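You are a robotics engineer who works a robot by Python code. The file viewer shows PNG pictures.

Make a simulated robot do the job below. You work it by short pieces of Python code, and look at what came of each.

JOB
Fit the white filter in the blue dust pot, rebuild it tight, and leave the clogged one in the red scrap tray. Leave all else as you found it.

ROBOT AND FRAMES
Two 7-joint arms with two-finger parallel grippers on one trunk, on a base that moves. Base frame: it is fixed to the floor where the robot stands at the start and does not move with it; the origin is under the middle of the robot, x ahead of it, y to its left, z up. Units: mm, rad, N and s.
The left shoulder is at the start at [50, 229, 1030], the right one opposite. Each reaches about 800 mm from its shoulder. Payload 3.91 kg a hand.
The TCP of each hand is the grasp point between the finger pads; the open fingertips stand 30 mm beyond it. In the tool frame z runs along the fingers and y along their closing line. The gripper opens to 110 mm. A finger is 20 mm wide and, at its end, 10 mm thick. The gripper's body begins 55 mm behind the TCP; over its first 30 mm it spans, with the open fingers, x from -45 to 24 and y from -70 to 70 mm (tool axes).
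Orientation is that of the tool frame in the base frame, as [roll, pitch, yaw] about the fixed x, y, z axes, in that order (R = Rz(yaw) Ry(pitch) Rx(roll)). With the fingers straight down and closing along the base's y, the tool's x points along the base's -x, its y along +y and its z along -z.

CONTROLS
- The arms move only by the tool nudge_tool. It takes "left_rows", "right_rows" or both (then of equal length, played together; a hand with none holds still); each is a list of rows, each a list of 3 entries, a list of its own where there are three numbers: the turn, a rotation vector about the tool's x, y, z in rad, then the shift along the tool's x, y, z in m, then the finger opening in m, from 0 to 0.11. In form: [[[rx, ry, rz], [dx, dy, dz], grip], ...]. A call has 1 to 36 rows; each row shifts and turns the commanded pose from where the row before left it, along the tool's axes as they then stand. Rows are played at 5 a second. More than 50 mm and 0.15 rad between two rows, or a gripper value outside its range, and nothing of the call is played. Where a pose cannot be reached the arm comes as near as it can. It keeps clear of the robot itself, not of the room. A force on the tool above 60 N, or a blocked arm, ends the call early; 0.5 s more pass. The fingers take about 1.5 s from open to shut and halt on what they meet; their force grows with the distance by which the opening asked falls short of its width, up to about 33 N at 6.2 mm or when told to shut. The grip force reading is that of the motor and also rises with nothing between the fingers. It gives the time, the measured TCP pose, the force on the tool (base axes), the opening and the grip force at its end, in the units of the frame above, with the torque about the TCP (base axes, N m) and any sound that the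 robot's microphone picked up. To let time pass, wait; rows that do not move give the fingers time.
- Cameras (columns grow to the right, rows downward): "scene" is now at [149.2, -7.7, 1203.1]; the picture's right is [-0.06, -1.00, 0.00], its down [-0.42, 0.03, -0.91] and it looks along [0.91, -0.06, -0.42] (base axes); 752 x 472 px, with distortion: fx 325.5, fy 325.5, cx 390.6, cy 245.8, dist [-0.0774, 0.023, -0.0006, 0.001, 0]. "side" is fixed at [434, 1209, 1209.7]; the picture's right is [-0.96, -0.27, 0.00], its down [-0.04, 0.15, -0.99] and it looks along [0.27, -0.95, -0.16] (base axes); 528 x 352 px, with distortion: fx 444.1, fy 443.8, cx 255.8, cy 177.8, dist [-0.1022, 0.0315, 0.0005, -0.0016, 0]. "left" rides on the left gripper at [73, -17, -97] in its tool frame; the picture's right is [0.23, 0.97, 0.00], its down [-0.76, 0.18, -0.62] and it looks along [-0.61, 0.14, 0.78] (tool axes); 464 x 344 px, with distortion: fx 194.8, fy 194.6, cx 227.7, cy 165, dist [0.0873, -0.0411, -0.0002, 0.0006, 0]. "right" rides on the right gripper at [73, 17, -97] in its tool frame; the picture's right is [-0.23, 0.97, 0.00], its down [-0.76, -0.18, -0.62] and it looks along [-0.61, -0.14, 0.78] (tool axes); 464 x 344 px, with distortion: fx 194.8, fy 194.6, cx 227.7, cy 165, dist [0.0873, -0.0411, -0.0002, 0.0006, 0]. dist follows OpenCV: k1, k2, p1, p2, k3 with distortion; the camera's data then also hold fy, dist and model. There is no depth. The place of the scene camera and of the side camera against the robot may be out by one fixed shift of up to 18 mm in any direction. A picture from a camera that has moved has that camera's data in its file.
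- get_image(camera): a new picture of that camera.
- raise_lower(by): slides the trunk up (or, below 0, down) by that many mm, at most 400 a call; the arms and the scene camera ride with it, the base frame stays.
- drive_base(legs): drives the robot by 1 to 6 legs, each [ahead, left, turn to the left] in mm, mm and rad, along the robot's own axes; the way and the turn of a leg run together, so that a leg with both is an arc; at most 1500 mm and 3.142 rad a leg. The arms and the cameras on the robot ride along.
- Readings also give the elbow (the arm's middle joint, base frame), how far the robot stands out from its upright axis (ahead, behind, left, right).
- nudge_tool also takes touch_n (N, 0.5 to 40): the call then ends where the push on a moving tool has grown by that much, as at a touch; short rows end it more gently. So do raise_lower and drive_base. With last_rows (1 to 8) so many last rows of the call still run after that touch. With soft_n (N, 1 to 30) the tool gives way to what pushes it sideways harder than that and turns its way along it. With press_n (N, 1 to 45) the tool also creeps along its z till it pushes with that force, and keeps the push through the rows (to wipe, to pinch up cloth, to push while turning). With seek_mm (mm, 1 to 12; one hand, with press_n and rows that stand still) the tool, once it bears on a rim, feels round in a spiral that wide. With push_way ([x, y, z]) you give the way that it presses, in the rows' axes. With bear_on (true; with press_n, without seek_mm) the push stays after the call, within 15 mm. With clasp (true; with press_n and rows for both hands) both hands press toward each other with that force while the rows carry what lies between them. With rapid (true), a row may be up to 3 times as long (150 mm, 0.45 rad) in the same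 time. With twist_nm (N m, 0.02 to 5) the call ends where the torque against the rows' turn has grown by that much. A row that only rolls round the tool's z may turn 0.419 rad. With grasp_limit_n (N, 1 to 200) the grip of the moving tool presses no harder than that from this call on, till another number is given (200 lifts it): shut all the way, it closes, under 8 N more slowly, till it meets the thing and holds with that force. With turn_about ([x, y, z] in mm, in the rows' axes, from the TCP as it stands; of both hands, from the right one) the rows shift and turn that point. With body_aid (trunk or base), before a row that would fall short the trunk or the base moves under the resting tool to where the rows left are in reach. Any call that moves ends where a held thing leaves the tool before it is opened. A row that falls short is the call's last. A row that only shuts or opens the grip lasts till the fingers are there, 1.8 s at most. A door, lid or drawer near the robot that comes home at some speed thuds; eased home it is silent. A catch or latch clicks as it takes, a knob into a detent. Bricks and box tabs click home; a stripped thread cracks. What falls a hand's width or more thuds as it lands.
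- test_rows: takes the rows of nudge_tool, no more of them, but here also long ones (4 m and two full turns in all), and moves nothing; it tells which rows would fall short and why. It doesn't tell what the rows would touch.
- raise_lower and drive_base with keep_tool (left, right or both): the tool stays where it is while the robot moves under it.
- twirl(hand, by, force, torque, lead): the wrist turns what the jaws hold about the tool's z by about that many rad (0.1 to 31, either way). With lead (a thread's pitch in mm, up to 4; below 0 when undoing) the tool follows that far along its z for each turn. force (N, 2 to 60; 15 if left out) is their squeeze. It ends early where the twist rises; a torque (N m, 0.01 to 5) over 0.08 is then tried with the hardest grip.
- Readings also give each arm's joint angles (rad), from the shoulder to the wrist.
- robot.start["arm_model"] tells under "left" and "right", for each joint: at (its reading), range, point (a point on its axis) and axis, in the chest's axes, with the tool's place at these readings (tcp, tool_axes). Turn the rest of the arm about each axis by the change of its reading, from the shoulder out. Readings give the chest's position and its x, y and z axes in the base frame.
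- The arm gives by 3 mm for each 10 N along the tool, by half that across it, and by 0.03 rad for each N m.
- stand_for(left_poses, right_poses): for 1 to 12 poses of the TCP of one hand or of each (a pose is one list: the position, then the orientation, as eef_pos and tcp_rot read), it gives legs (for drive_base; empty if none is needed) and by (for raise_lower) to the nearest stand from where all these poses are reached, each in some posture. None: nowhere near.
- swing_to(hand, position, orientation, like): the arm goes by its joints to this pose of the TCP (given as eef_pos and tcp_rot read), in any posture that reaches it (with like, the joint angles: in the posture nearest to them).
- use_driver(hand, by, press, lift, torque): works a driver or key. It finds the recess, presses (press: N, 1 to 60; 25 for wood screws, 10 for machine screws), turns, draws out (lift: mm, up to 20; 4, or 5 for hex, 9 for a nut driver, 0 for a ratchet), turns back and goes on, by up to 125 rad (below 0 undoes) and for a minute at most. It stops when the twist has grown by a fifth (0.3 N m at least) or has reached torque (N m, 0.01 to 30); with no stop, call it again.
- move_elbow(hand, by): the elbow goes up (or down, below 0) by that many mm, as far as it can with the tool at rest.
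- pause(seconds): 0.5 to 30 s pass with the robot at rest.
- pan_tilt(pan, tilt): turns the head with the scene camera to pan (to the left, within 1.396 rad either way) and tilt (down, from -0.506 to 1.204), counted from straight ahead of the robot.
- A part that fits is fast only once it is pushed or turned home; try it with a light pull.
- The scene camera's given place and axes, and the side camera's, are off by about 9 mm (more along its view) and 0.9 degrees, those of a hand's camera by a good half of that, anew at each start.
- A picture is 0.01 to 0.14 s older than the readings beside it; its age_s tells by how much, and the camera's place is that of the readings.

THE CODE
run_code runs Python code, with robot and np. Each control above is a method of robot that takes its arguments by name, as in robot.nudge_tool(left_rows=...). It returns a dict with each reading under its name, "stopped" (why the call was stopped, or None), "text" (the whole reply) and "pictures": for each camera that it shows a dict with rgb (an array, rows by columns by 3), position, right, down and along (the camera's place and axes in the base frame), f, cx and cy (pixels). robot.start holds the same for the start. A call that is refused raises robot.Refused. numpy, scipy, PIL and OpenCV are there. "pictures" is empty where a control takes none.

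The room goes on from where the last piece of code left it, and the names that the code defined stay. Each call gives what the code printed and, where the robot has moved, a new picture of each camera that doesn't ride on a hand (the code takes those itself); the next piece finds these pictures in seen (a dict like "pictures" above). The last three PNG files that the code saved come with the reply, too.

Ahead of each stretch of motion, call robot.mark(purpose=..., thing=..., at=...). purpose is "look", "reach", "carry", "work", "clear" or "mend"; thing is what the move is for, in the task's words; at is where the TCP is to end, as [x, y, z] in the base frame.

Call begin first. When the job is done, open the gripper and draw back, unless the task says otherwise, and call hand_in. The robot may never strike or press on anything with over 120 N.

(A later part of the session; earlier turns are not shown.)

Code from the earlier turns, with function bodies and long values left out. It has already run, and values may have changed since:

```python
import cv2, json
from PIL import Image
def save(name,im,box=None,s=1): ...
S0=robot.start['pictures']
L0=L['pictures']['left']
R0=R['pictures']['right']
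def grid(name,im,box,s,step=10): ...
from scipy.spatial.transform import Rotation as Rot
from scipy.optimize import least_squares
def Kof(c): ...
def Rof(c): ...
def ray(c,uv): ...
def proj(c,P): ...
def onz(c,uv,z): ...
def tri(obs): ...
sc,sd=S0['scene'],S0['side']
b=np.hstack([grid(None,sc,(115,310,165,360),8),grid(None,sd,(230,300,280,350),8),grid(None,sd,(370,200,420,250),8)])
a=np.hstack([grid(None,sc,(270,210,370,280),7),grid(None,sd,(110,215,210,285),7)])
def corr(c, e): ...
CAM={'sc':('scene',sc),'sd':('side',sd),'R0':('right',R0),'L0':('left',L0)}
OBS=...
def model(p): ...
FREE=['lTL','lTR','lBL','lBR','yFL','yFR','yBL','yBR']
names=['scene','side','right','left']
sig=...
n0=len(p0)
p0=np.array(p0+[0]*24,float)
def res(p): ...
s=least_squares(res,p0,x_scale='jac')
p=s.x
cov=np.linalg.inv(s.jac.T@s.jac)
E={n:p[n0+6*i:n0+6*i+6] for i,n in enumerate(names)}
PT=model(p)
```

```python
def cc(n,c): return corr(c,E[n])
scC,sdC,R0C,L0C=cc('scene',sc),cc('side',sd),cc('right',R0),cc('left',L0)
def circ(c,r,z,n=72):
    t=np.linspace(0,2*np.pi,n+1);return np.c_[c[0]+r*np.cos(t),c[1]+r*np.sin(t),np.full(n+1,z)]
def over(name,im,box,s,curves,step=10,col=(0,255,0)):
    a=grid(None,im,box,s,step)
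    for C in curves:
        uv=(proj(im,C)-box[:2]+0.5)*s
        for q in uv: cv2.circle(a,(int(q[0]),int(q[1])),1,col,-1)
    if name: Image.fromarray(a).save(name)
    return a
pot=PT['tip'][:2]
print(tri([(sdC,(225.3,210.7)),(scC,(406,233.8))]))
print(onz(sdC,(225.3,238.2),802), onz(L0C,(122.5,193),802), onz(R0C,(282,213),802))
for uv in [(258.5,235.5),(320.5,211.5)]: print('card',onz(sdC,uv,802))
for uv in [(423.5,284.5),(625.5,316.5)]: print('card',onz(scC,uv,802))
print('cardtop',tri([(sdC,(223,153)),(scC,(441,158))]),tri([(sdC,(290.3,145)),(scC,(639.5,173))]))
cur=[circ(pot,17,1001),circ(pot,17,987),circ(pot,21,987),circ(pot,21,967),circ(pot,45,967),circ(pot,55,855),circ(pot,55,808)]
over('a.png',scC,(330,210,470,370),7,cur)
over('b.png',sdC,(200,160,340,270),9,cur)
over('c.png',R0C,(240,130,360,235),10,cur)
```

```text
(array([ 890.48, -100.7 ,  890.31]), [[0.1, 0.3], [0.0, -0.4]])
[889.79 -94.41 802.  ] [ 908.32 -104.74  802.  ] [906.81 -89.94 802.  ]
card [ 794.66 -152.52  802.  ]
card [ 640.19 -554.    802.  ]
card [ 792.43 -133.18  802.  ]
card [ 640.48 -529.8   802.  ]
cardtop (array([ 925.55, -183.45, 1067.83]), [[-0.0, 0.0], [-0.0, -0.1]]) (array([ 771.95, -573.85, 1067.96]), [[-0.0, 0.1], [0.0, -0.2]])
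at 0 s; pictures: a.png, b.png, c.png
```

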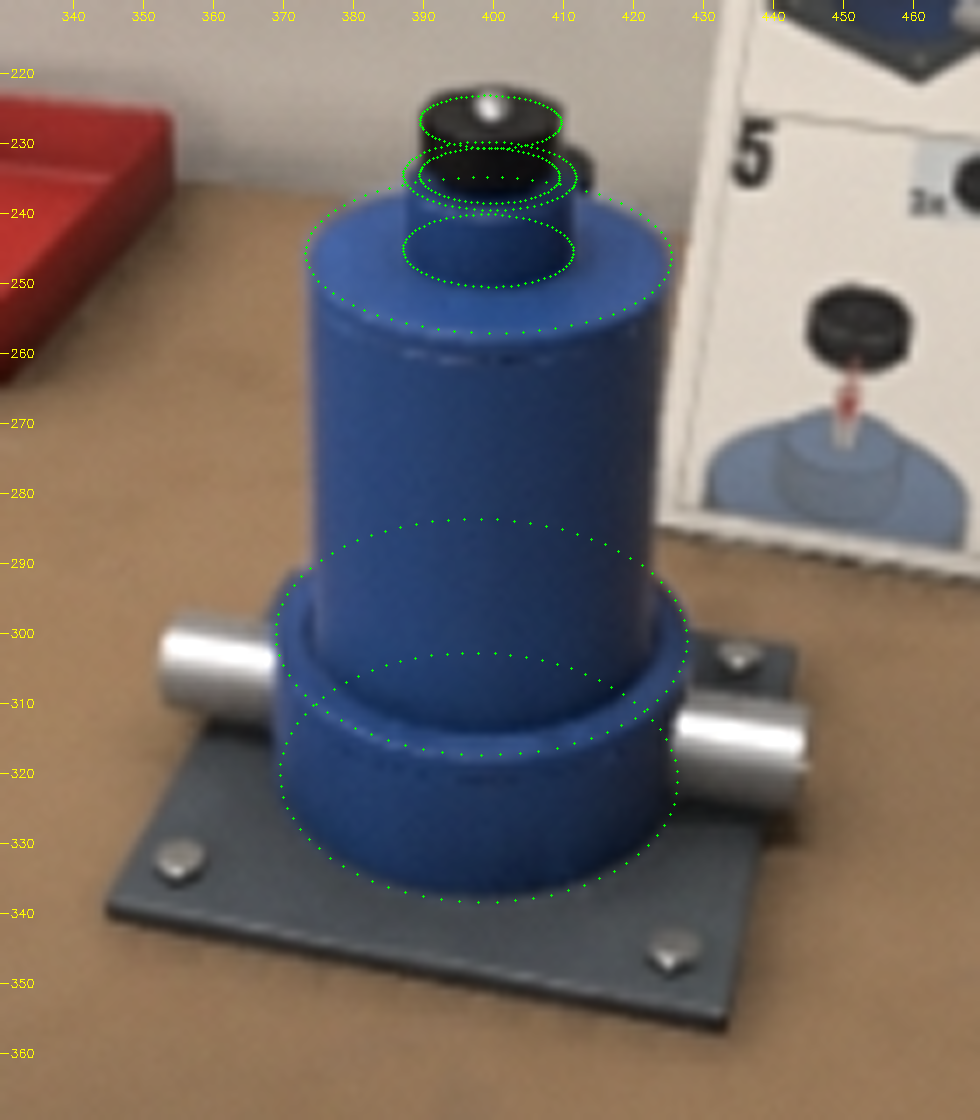

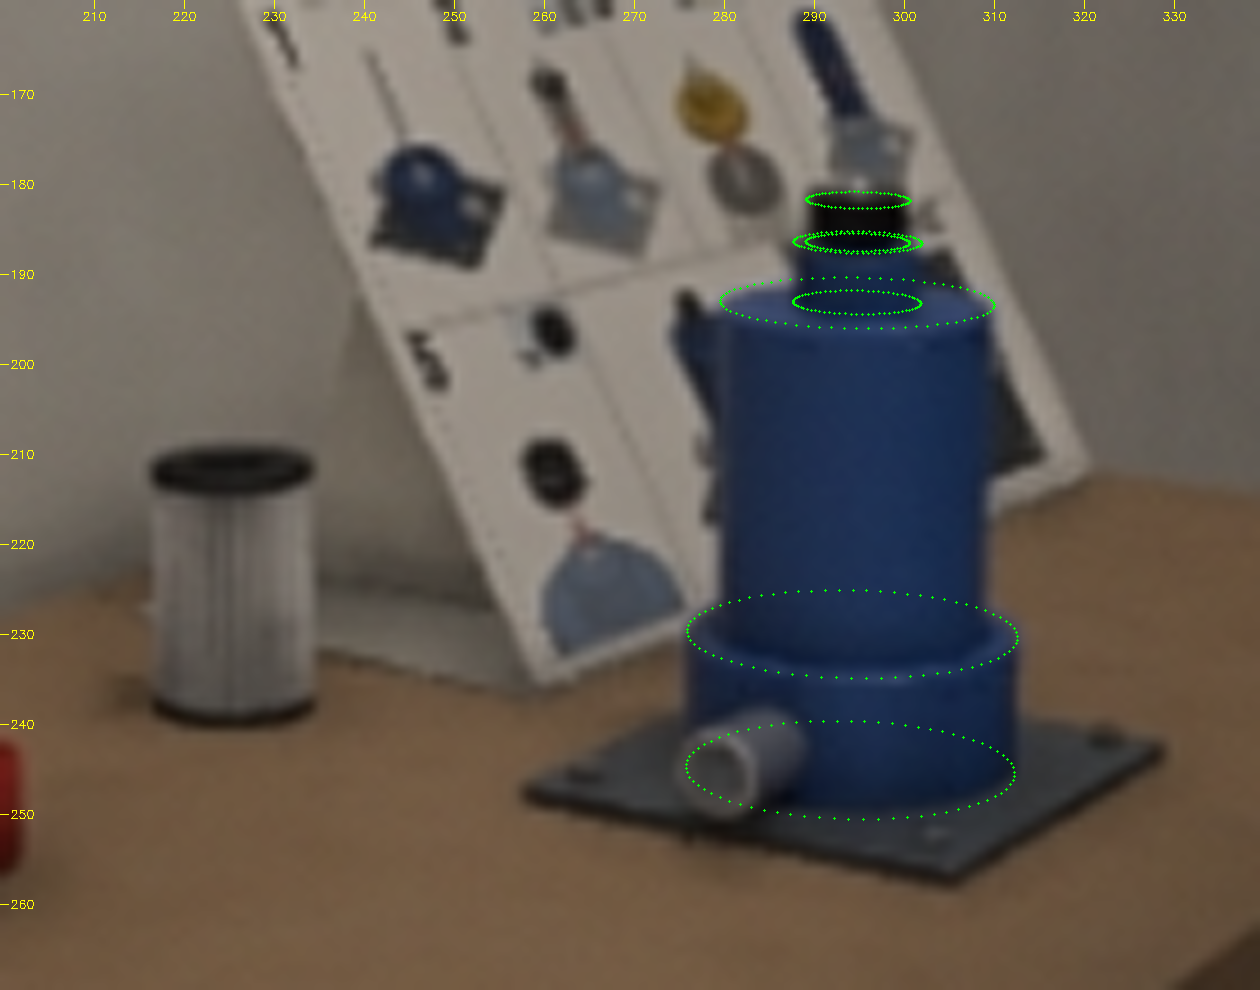

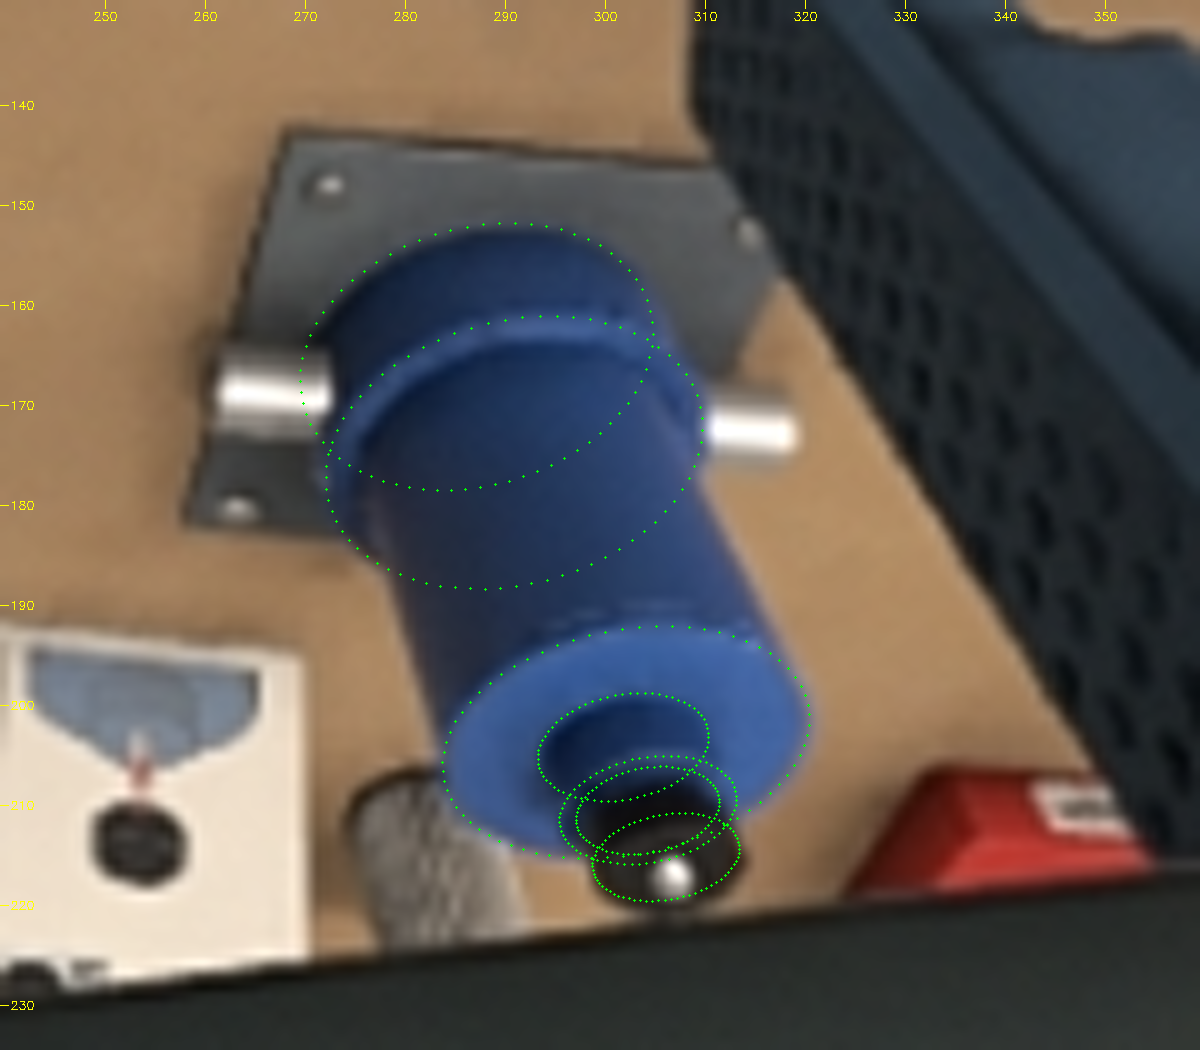

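```python
a=sd['rgb'].astype(float); a=np.clip((a/255)**0.6*255,0,255).astype(np.uint8)
sdb=dict(sdC);sdb['rgb']=a
cur=[]
for x in (100,200,300): cur.append(np.c_[np.full(60,x),np.zeros(60),np.linspace(400,1200,60)])
for z in (600,770,802,1030): cur.append(np.c_[np.linspace(0,400,40),np.zeros(40),np.full(40,z)])
over('a.png',sdb,(330,0,528,352),3,cur,20)
th=p[11];U=np.array([np.cos(th),np.sin(th),0]);V=np.array([-np.sin(th),np.cos(th),0]);T0=PT['TFL'].copy();T0[2]=0
def uv_(P): P=np.array(list(P)[:2]+[0.]);return np.array([(P-T0)@U,(P-T0)@V])
def W(u,v,z): return T0+u*U+v*V+[0,0,z]
for n,P in dict(pot=pot,fil=(893,-98),robot=(0,0),c1=(793,-140),c2=(925,-183),**{k:PT[k] for k in ['yFL','yFR','yBL','yBR']}).items(): print(n,uv_(P))
def down(yaw): return [np.pi,0,np.pi+yaw]
for hand in ('left','right'):
    poses=[list(W(170,-470,1020))+down(th),list(W(170,-470,1170))+down(th),list(W(403,-431,875))+down(th),list(W(420,-178,880))+down(th)]
    r=robot.stand_for(**{hand+'_poses':poses});print(hand,r['text'])
```

```text
pot [ 170.15 -470.58]
fil [ 402.82 -431.92]
robot [-475.94 -618.54]
c1 [ 321.01 -503.13]
c2 [ 459.83 -502.62]
yFL [ 343.78 -105.3 ]
yFR [ 341.02 -252.13]
yBL [ 529.09 -104.66]
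yBR [ 527.79 -251.97]
left legs: [[300.0, 75.0, 0.0], [0.0, 0.0, -1.047]]
by: 0.0
right legs: [[300.0, 75.0, 0.0], [0.0, 0.0, 1.047]]
by: 0.0
at 0 s; pictures: scene, side, a.png
```

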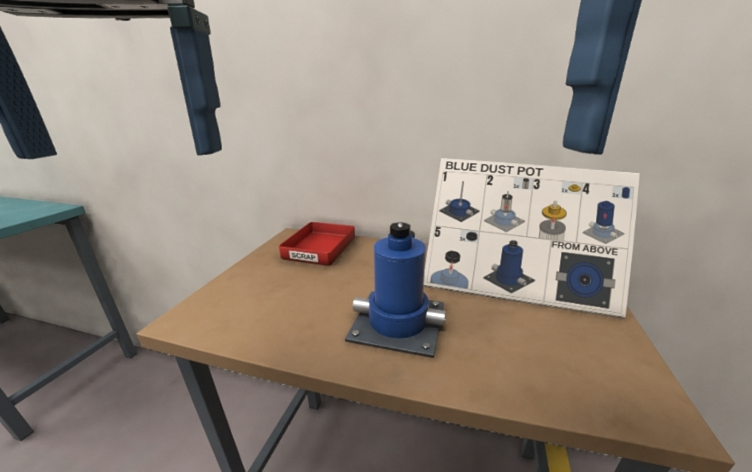

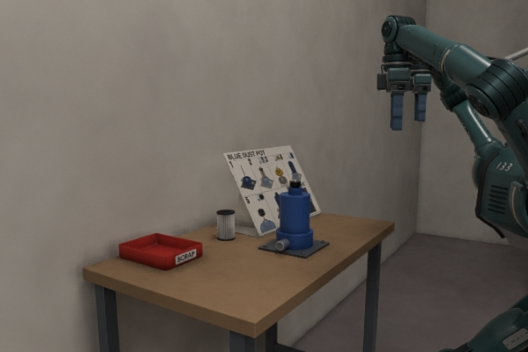

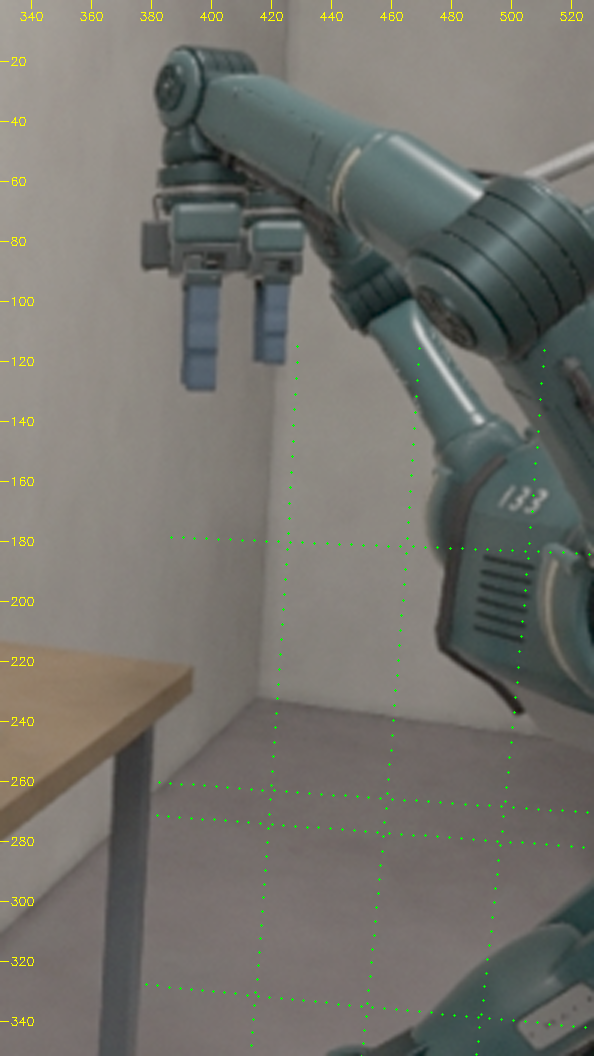

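```python
AM=robot.start['arm_model']
def fk(h,q,full=False):
    m=AM[h];Rm=np.eye(3);t=np.zeros(3);pts=[]
    for i in range(7):
        a=np.array(m['axis'][i],float);a/=np.linalg.norm(a);pt=np.array(m['point'][i],float)
        pts.append(Rm@pt+t)
        Ri=Rot.from_rotvec(a*(q[i]-m['at'][i])).as_matrix()
        t=t+Rm@(pt-Ri@pt);Rm=Rm@Ri
    P=Rm@np.array(m['tcp'])+t;A=Rm@np.array(m['tool_axes']).T
    return (P,A,pts) if full else (P,A)
def Rdown(yaw): return Rot.from_euler('xyz',down(yaw)).as_matrix()
def ik(h,P,A,q0):
    rg=np.array(AM[h]['range']);q0=np.clip(q0,rg[:,0]+.01,rg[:,1]-.01)
    def f(q):
        p_,a_=fk(h,q);return np.r_[(p_-P),300*Rot.from_matrix(a_@A.T).as_rotvec(),2*(q-q0)]
    s=least_squares(f,q0,bounds=(rg[:,0],rg[:,1]),max_nfev=60)
    return s.x,np.linalg.norm(s.fun[:6])
def trial(h,ru,rv,zc,seq):
    q=np.array(AM[h]['at'])
    for n,u,v,z,yaw in seq:
        q,e=ik(h,np.array([u-ru,v-rv,z-zc],float),Rdown(yaw),q)
        print('  ',h,n,'err %.1f'%e,q,'elbow',fk(h,q,True)[2][3].round())
for ru,rv,zc in [(-170,-490,1150)]:
    print(ru,rv,zc)
    trial('right',ru,rv,zc,[('above',170,-470,1100,0),('nut',170,-470,1020,0),('nutdown',130,-660,835,0),('cov',170,-470,1000,0),('covup',170,-470,1200,0),('covdown',200,-760,970,0),('wash',170,-470,960,0),('park',150,-700,1100,0)])
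    trial('left',ru,rv,zc,[('above',170,-470,1100,-.6),('old',170,-470,930,-.6),('up',170,-470,1110,-.6),('tray',410,-185,900,-.6),('new',403,-432,890,-.6),('new',403,-432,890,-1.3)])
# legs: feet in the hand cameras
for c,uv in [(R0C,((1305-928)/2,116/2)),(R0C,((1597-928)/2,146/2)),(L0C,(505/2,179/2))]: print('foot',uv_(onz(c,uv,0)))
print(onz(R0C,(221,0),100),onz(R0C,(221,0),300))
grid('a.png',R0,(100,0,464,130),3,20)
```

```text
-170 -490 1150
   right above err 0.0 [ 2.31  0.19 -1.87  1.82 -0.87  1.31 -1.72] elbow [ 281. -268.  204.]
   right nut err 0.0 [ 2.21  0.14 -1.99  1.9  -1.01  1.13 -1.64] elbow [ 303. -254.  178.]
   right nutdown err 0.0 [ 1.91  0.61 -2.47  2.3  -1.85  0.88 -1.48] elbow [ 301. -398.   71.]
   right cov err 0.0 [ 2.05  0.18 -1.89  1.91 -1.18  1.22 -1.55] elbow [ 327. -265.  135.]
   right covup err 0.0 [ 2.3   0.2  -1.61  1.61 -0.86  1.65 -1.72] elbow [ 281. -272.  204.]
   right covdown err 0.0 [ 2.01  1.14 -2.04  2.16 -1.46  1.42 -2.17] elbow [ 186. -503.   53.]
   right wash err 0.0 [ 1.86  0.19 -1.84  1.92 -1.37  1.28 -1.48] elbow [ 347. -269.   83.]
   right park err 0.0 [ 2.14  1.02 -1.67  2.23 -1.1   1.69 -1.92] elbow [ 202. -483.   95.]
   left above err 0.0 [ 2.14  0.35 -1.7   1.91 -1.04  1.48 -2.24] elbow [302. 318. 159.]
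   left old err 0.0 [ 1.86  0.29 -1.95  2.02 -1.44  1.19 -2.09] elbow [342. 300.  79.]
   left up err 0.0 [ 2.12  0.36 -1.65  1.9  -1.04  1.52 -2.23] elbow [304. 319. 155.]
   left tray err 52.9 [ 1.63  0.74 -1.87  1.38 -1.57  1.3  -3.  ] elbow [291. 425.   9.]
   left new err 0.0 [ 1.55  0.17 -1.79  1.   -1.47  1.37 -2.92] elbow [359. 261. -12.]
   left new err 99.3 [ 1.75  0.23 -2.09  1.5  -1.57  1.07 -3.  ] elbow [352. 284.  45.]
foot [  48.  -906.7]
foot [ 50.22 -26.45]
foot [ 45.15 -36.34]
[ 207.15 -188.83  100.  ] [ 211.38 -184.01  300.  ]
at 0 s; pictures: a.png
```

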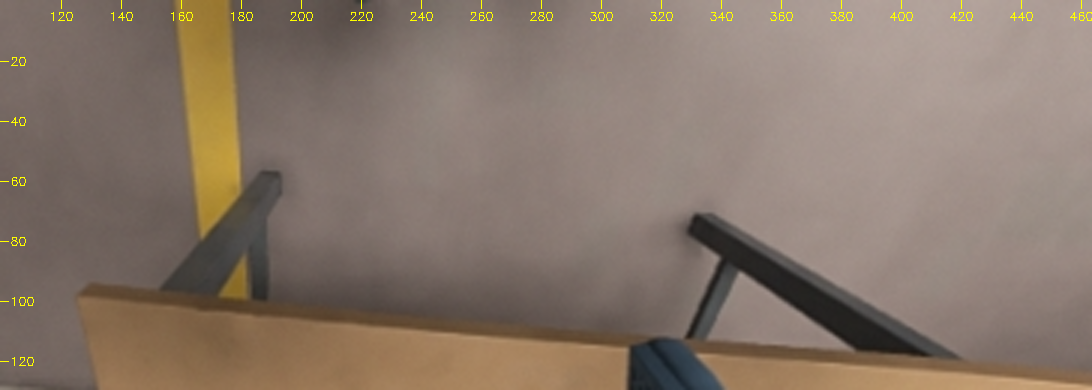

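```python
def pose(r,h): return np.array(r[h+'_eef_pos'],float),Rot.from_euler('xyz',r[h+'_tcp_rot']).as_matrix()
def totool(c,P,A):
    c2=dict(c);c2['position']=A.T@(np.array(c['position'])-P)
    for k in ('right','down','along'): c2[k]=A.T@np.array(c[k])
    return c2
RT=totool(R0C,*pose(robot.start,'right'));LT=totool(L0C,*pose(robot.start,'left'))
print(RT['position'],LT['position'])
for uv in [(46,258.5),(413.5,212.5)]: print(onz(RT,uv,-55))
def box(x,y,z):
    cs=[];t=np.linspace(0,1,25)[:,None]
    import itertools
    V8=[np.array(v,float) for v in itertools.product(x,y,z)]
    for i in range(8):
        for j in range(i):
            if (V8[i]!=V8[j]).sum()==1: cs.append(V8[i]*(1-t)+V8[j]*t)
    return np.vstack(cs)
fing=[box((-10,10),(55,65),(-55,30)),box((-10,10),(-65,-55),(-55,30))]
over('a.png',RT,(0,60,464,344),3,fing,20)
over('b.png',LT,(0,60,464,344),3,fing,20)
grid('c.png',sdb,(360,10,450,135),8)
```

```text
[ 71.99  16.52 -94.66] [  71.49  -15.3  -101.03]
[ 11.15 -70.42 -55.  ]
[ 11.18  60.5  -55.  ]
at 0 s; pictures: a.png, b.png, c.png
```

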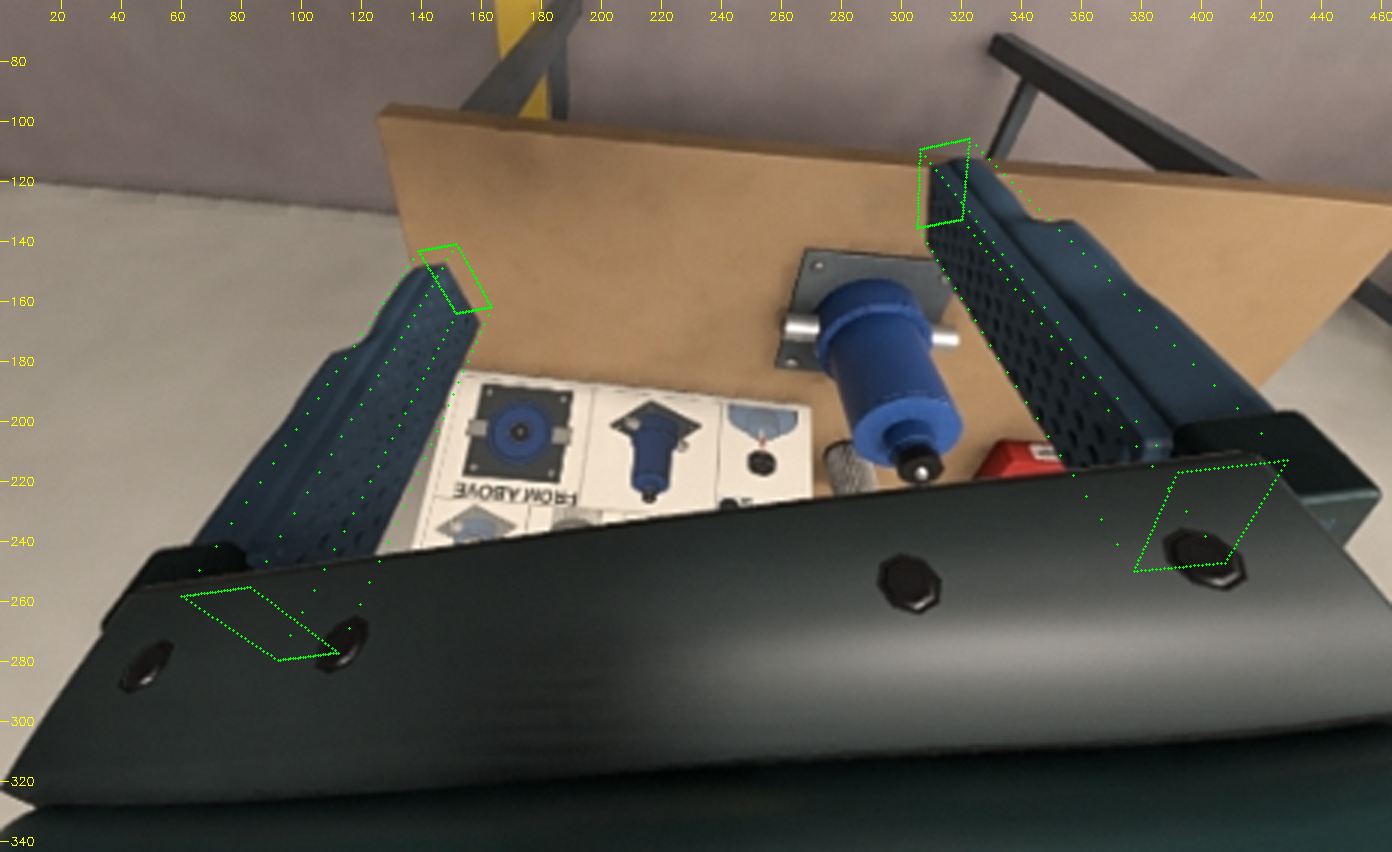

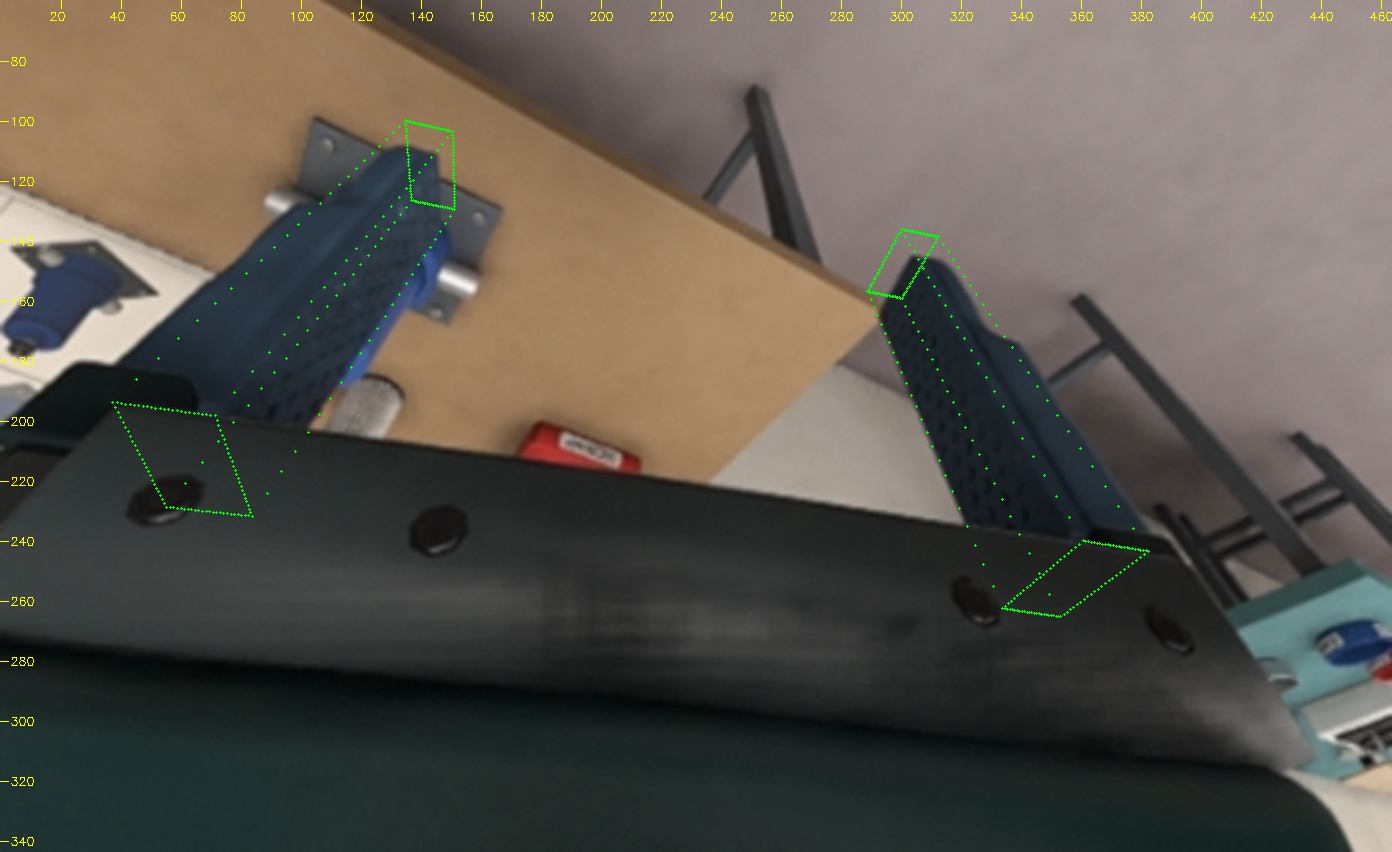

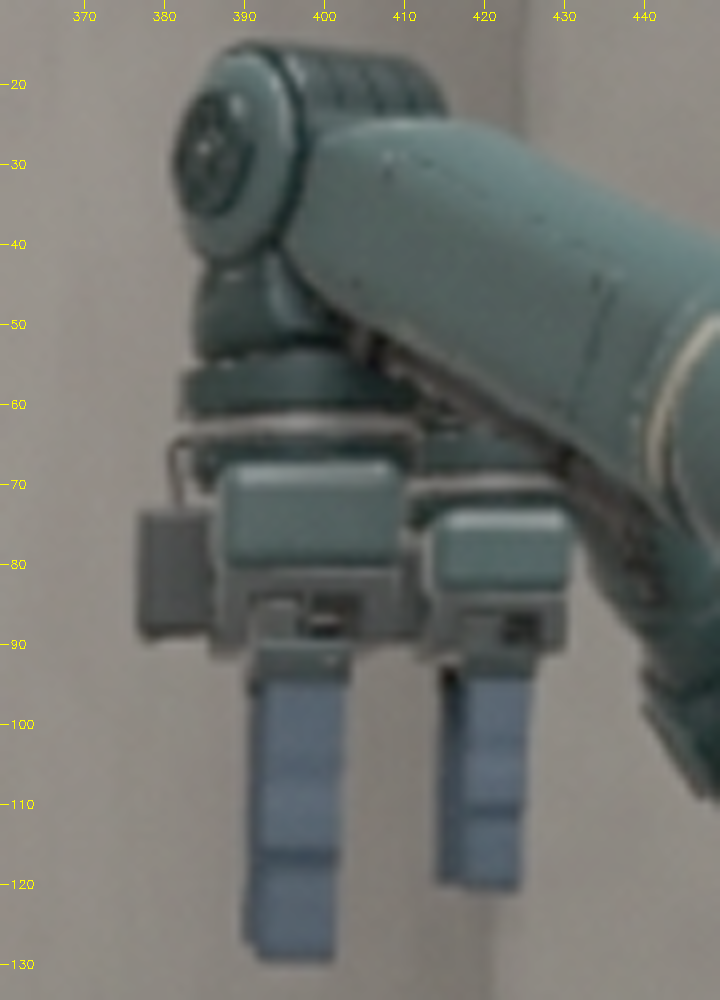

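```python
def show(r):
    print(r['text'])
tgt=W(-170,-490,0)
x0,y0,h0=robot.start['robot x, y, heading']
dth=th-h0
d=Rot.from_euler('z',-(h0+dth/2)).apply(tgt-[x0,y0,0])/np.sinc(dth/2/np.pi)
print(tgt,d,dth)
robot.mark(purpose='reach',thing='black nut of the blue dust pot',at=[660,-62,1020])
r=robot.raise_lower(by=120); print(r['stopped'],r['chest position'],r['stands out'])
r=robot.drive_base(legs=[[float(d[0]),float(d[1]),float(dth)]]); print(r['stopped'])
r=robot.pan_tilt(pan=0.0,tilt=0.95); show(r)
last=r
```

```text
[330.81  26.25   0.  ] [325.55  75.98   0.  ] -0.3165584610347167
None [0.7, -0.9, 1150.8] [433.0, 295.0, 437.0, 473.0]
None
time: 5.9
left_eef_pos: [746.2, 61.7, 1315.9]
left_tcp_rot: [-3.141, -0.001, 2.831]
left_contact_force: [0.4, 0.1, 0.0]
left_moment: [0.0, -0.02, 0.02]
left_finger_gap: 110.0
left_grip_force: 0.0
left_joint angles: [2.475, 0.532, -1.712, 1.389, -0.829, 2.009, -2.169]
left_elbow: [655.1, 311.8, 1363.3]
right_eef_pos: [565.7, -233.3, 1329.1]
right_tcp_rot: [3.14, 0.0, 2.831]
right_contact_force: [0.0, -0.2, -0.3]
right_moment: [0.02, 0.0, 0.03]
right_finger_gap: 110.2
right_grip_force: 0.0
right_joint angles: [2.674, 0.667, -1.761, 1.614, -0.649, 2.009, -2.063]
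right_elbow: [367.0, -409.2, 1376.5]
trunk travel left (down, up): [-370.0, 133.0]
robot x, y, heading: [331.8, 28.2, -0.306]
stands out: [433.0, 295.0, 436.0, 472.0]
chest position: [331.2, 27.2, 1149.5]
chest axes: [[0.9519, -0.3065, 0.0], [0.3065, 0.9519, 0.0], [0.0, 0.0, 1.0]]
head pan, tilt: [0.002, 0.949]
at 6 s; pictures: scene, side
```

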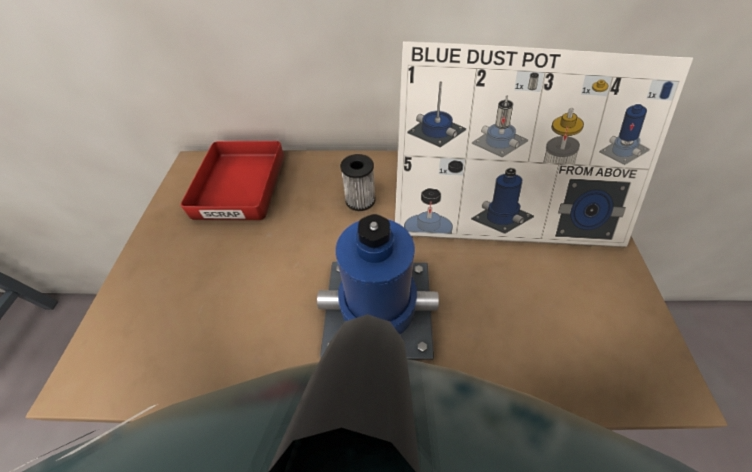

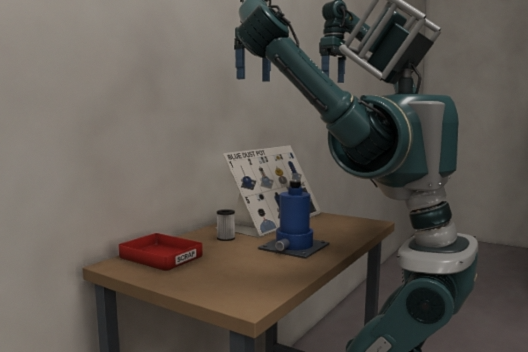

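```python
def img(c): return robot.get_image(camera=c)['pictures'][c]
def avg(c,n=4):
    ims=[img(c) for _ in range(n)];o=dict(ims[-1]);o['rgb']=np.mean([i['rgb'] for i in ims],0).round().astype(np.uint8);return o
sc1,L1,R1=avg('scene'),avg('left'),avg('right')
print({a:b for a,b in sc1.items() if a!='rgb'})
grid('a.png',sc1,(300,140,460,370),5)
save('b.png',np.hstack([L1['rgb'],R1['rgb']]),None,2)
grid('c.png',sc1,(390,35,700,255),4,20)
```

```text
{'position': array([ 445.6,   -8.3, 1267.6]), 'right': array([-0.31, -0.95,  0.  ]), 'down': array([-0.77,  0.25, -0.58]), 'along': array([ 0.55, -0.18, -0.81]), 'f': 325.5, 'cx': 390.6, 'cy': 245.8, 'fy': 325.5, 'dist': array([-0.08,  0.02, -0.  ,  0.  ,  0.  ]), 'model': 'radial', 'age_s': 0.092}
at 6 s; pictures: a.png, b.png, c.png
```

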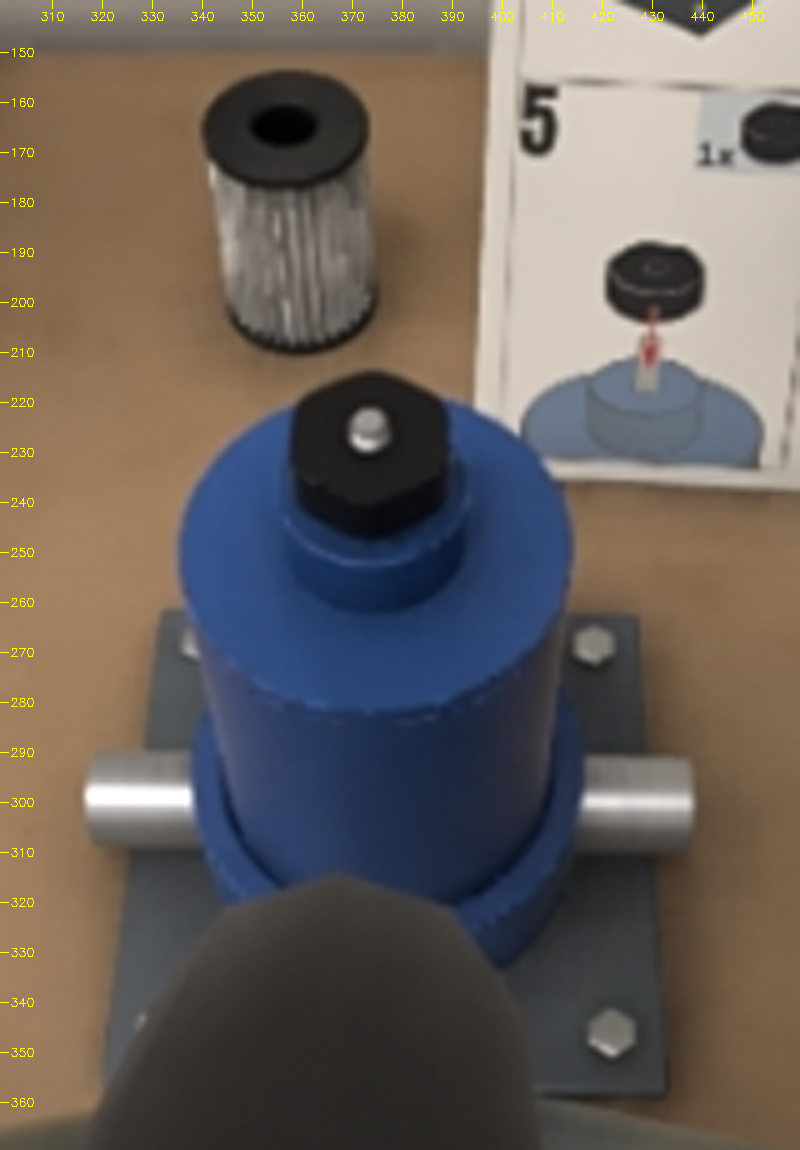

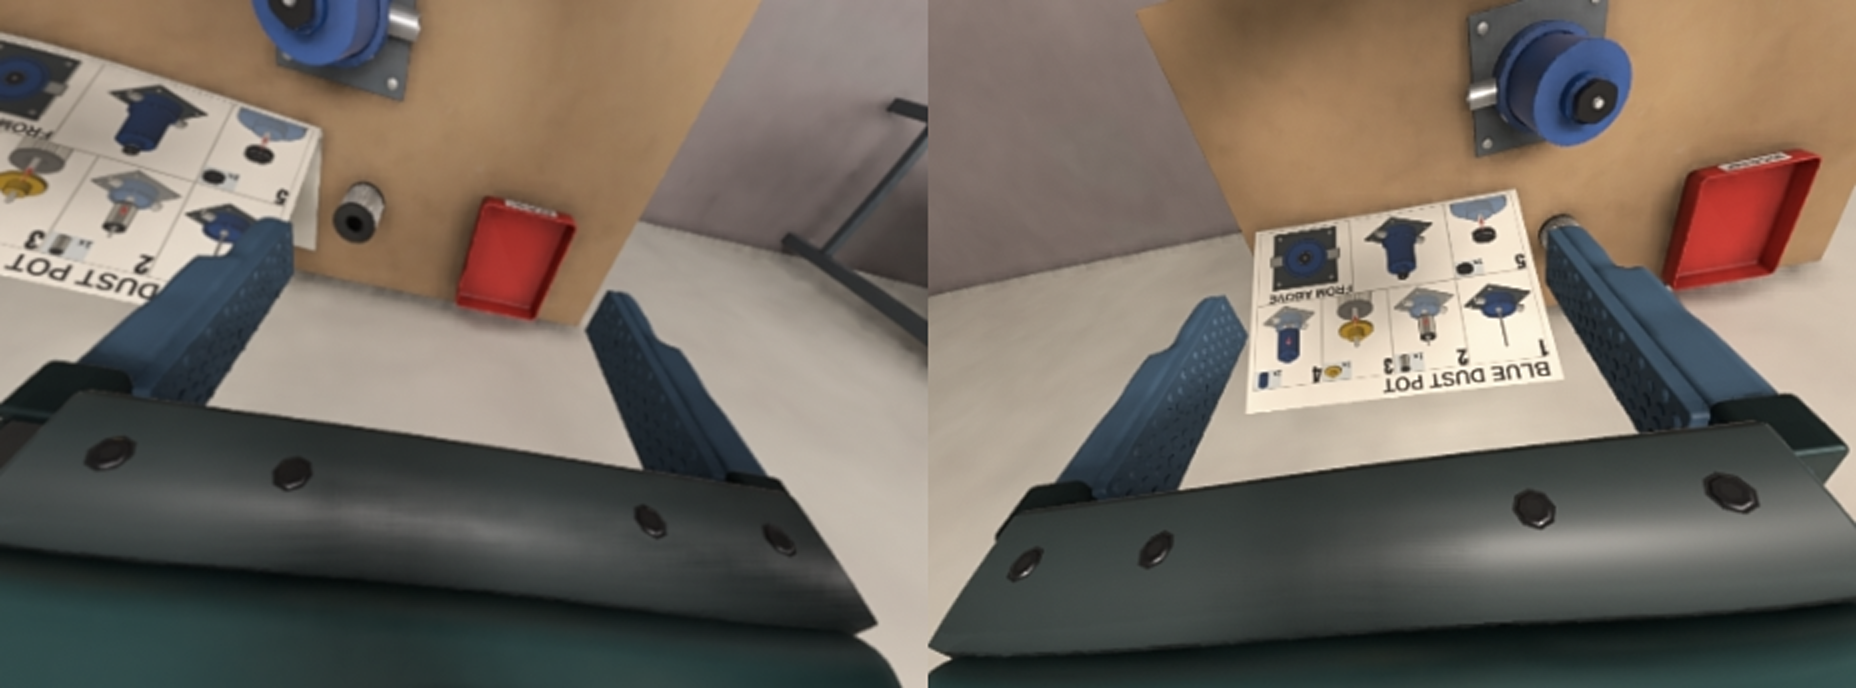

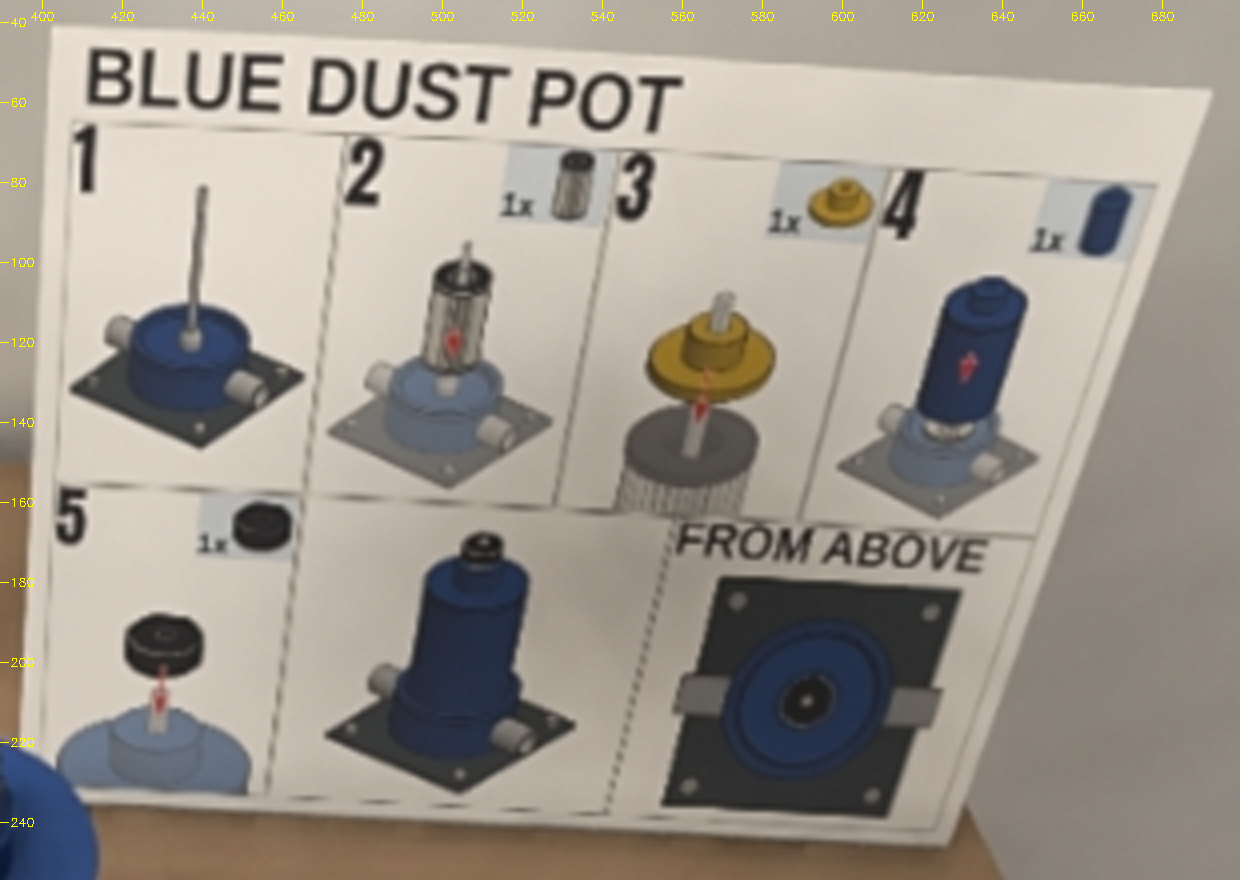

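```python
PTS=[np.array([v]) for v in PT.values()]
sc1C,L1C,R1C=cc('scene',sc1),cc('left',L1),cc('right',R1)
over('a.png',R1C,(255,0,365,110),10,PTS)
over('b.png',L1C,(115,0,225,130),8,PTS)
a=np.hstack([over(None,sc1C,(10,390,60,440),8,PTS),over(None,sc1C,(700,400,750,450),8,PTS),over(None,sc1C,(160,130,210,180),8,PTS)])
b=over(None,sc1C,(170,130,320,230),8,PTS)
Image.fromarray(np.vstack([a,b])).save('c.png')
for k in ['tip','BR','bBR','FR','bFR','BL']: print(k,proj(sc1C,PT[k]))
```

```text
tip [[371.53 221.21]]
BR [[425.76 260.68]]
bBR [[417.32 266.68]]
FR [[431.95 355.6 ]]
bFR [[421.  343.8]]
BL [[331.17 259.97]]
at 6 s; pictures: a.png, b.png, c.png
```

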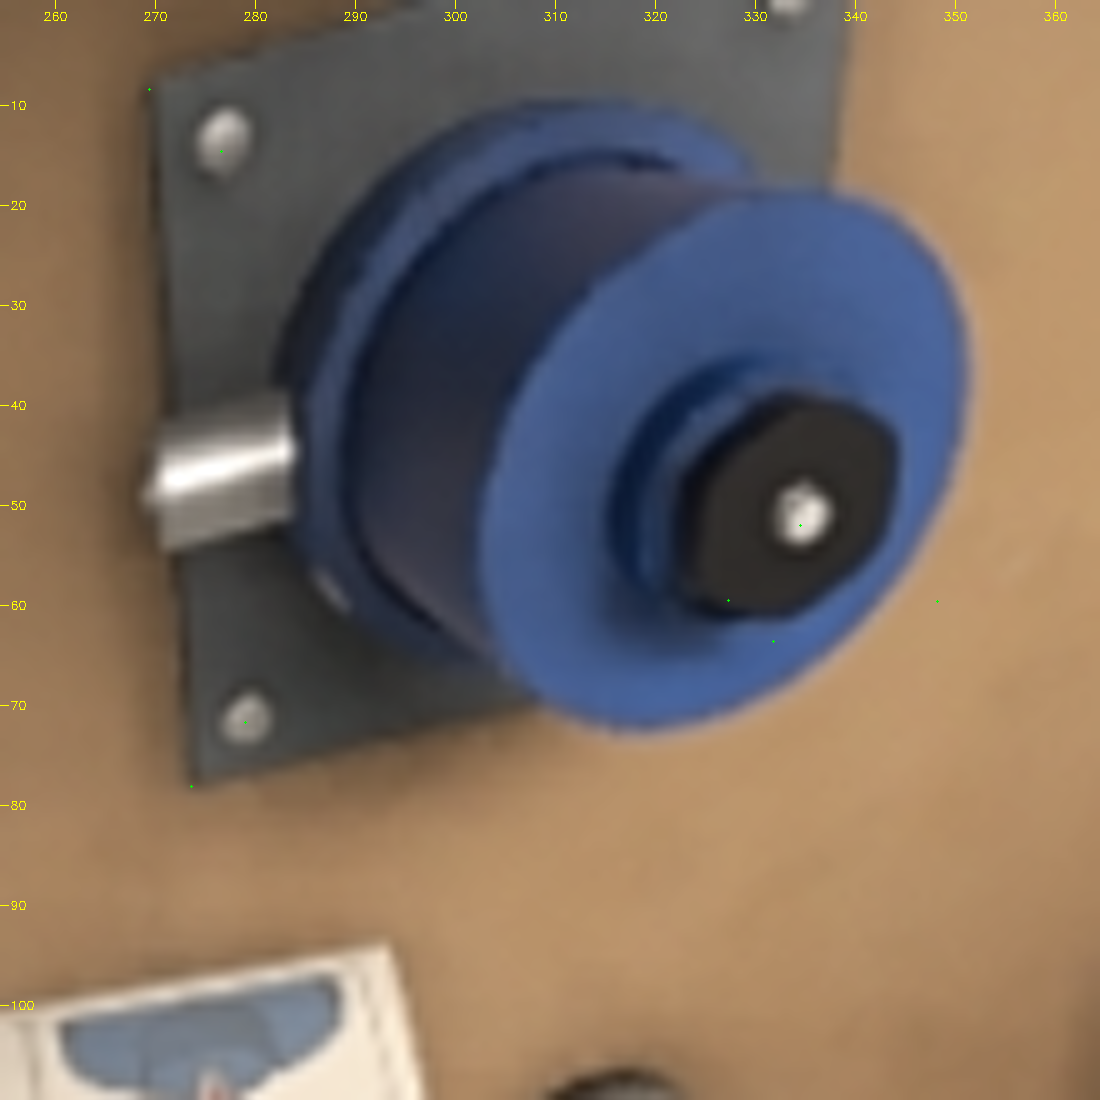

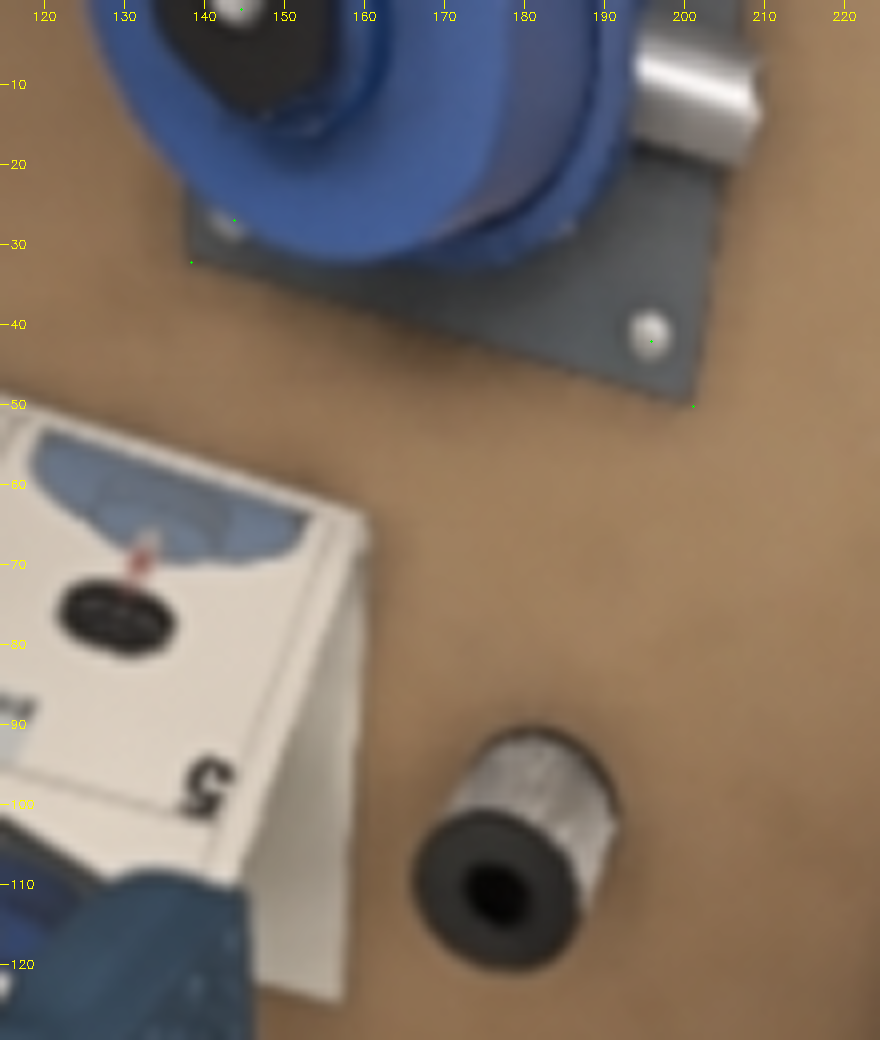

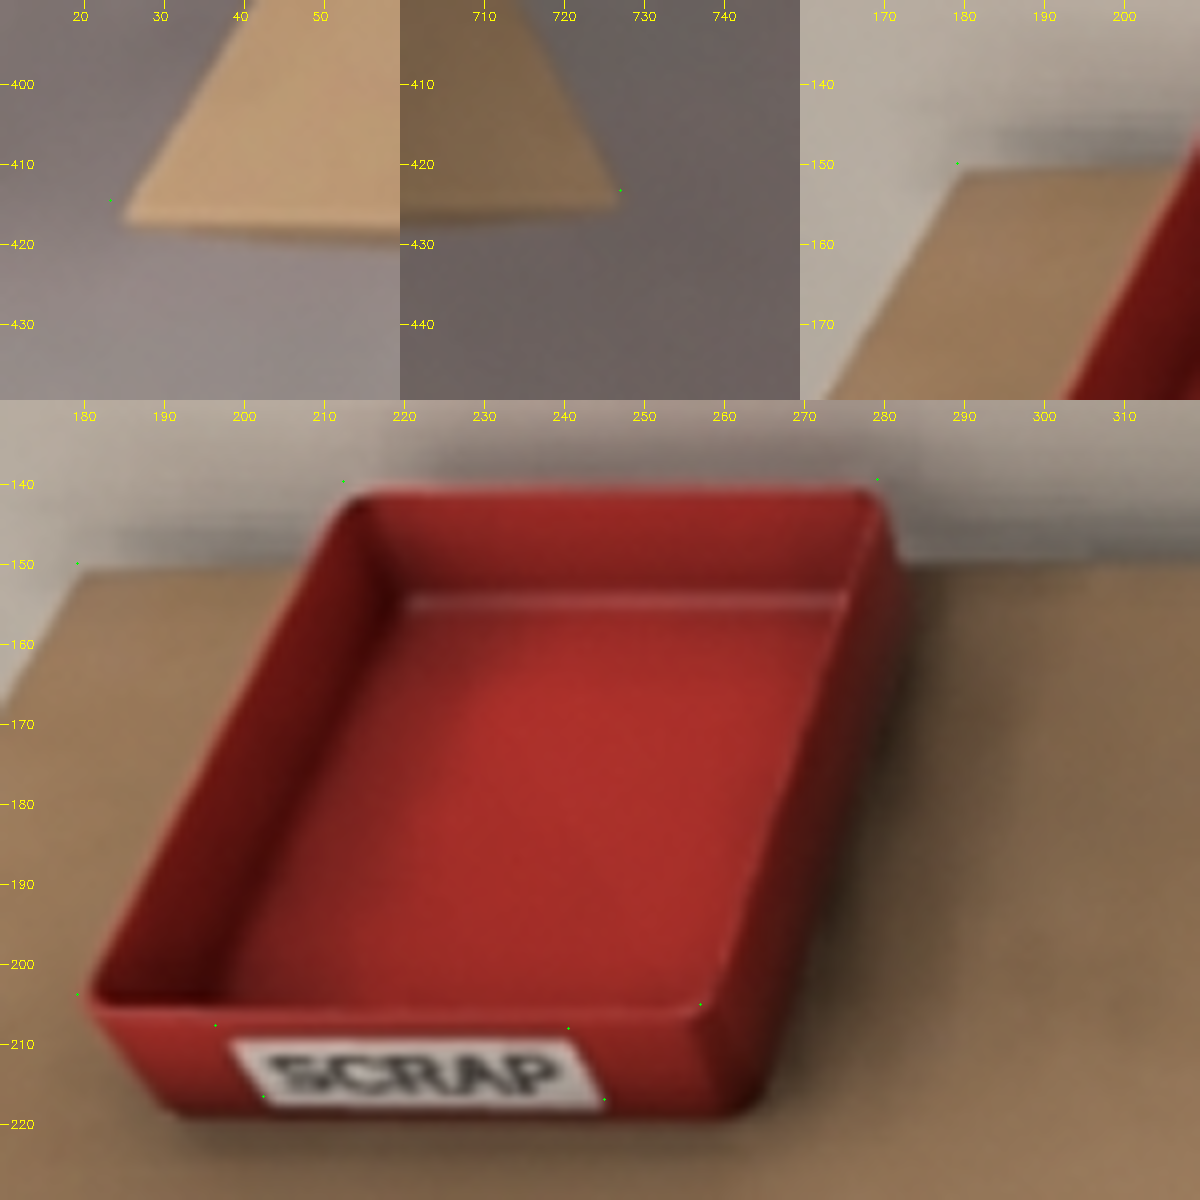

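```python
def br(c,g=0.6):
    o=dict(c);o['rgb']=np.clip((c['rgb']/255.)**g*255,0,255).astype(np.uint8);return o
a=np.hstack([grid(None,br(R1),(120,135,180,195),10),grid(None,br(R1),(295,100,355,160),10)])
b=np.hstack([grid(None,br(L1),(105,95,165,155),10),grid(None,br(L1),(280,135,340,195),10)])
Image.fromarray(np.vstack([a,b])).save('a.png')
a=np.hstack([grid(None,br(R0),(120,135,180,195),10),grid(None,br(R0),(295,100,355,160),10)])
b=np.hstack([grid(None,br(L0),(105,95,165,155),10),grid(None,br(L0),(280,135,340,195),10)])
Image.fromarray(np.vstack([a,b])).save('b.png')
sd1=avg('side')
grid('c.png',br(sd1),(220,0,440,200),5)
```

```text
at 6 s; pictures: a.png, b.png, c.png
```

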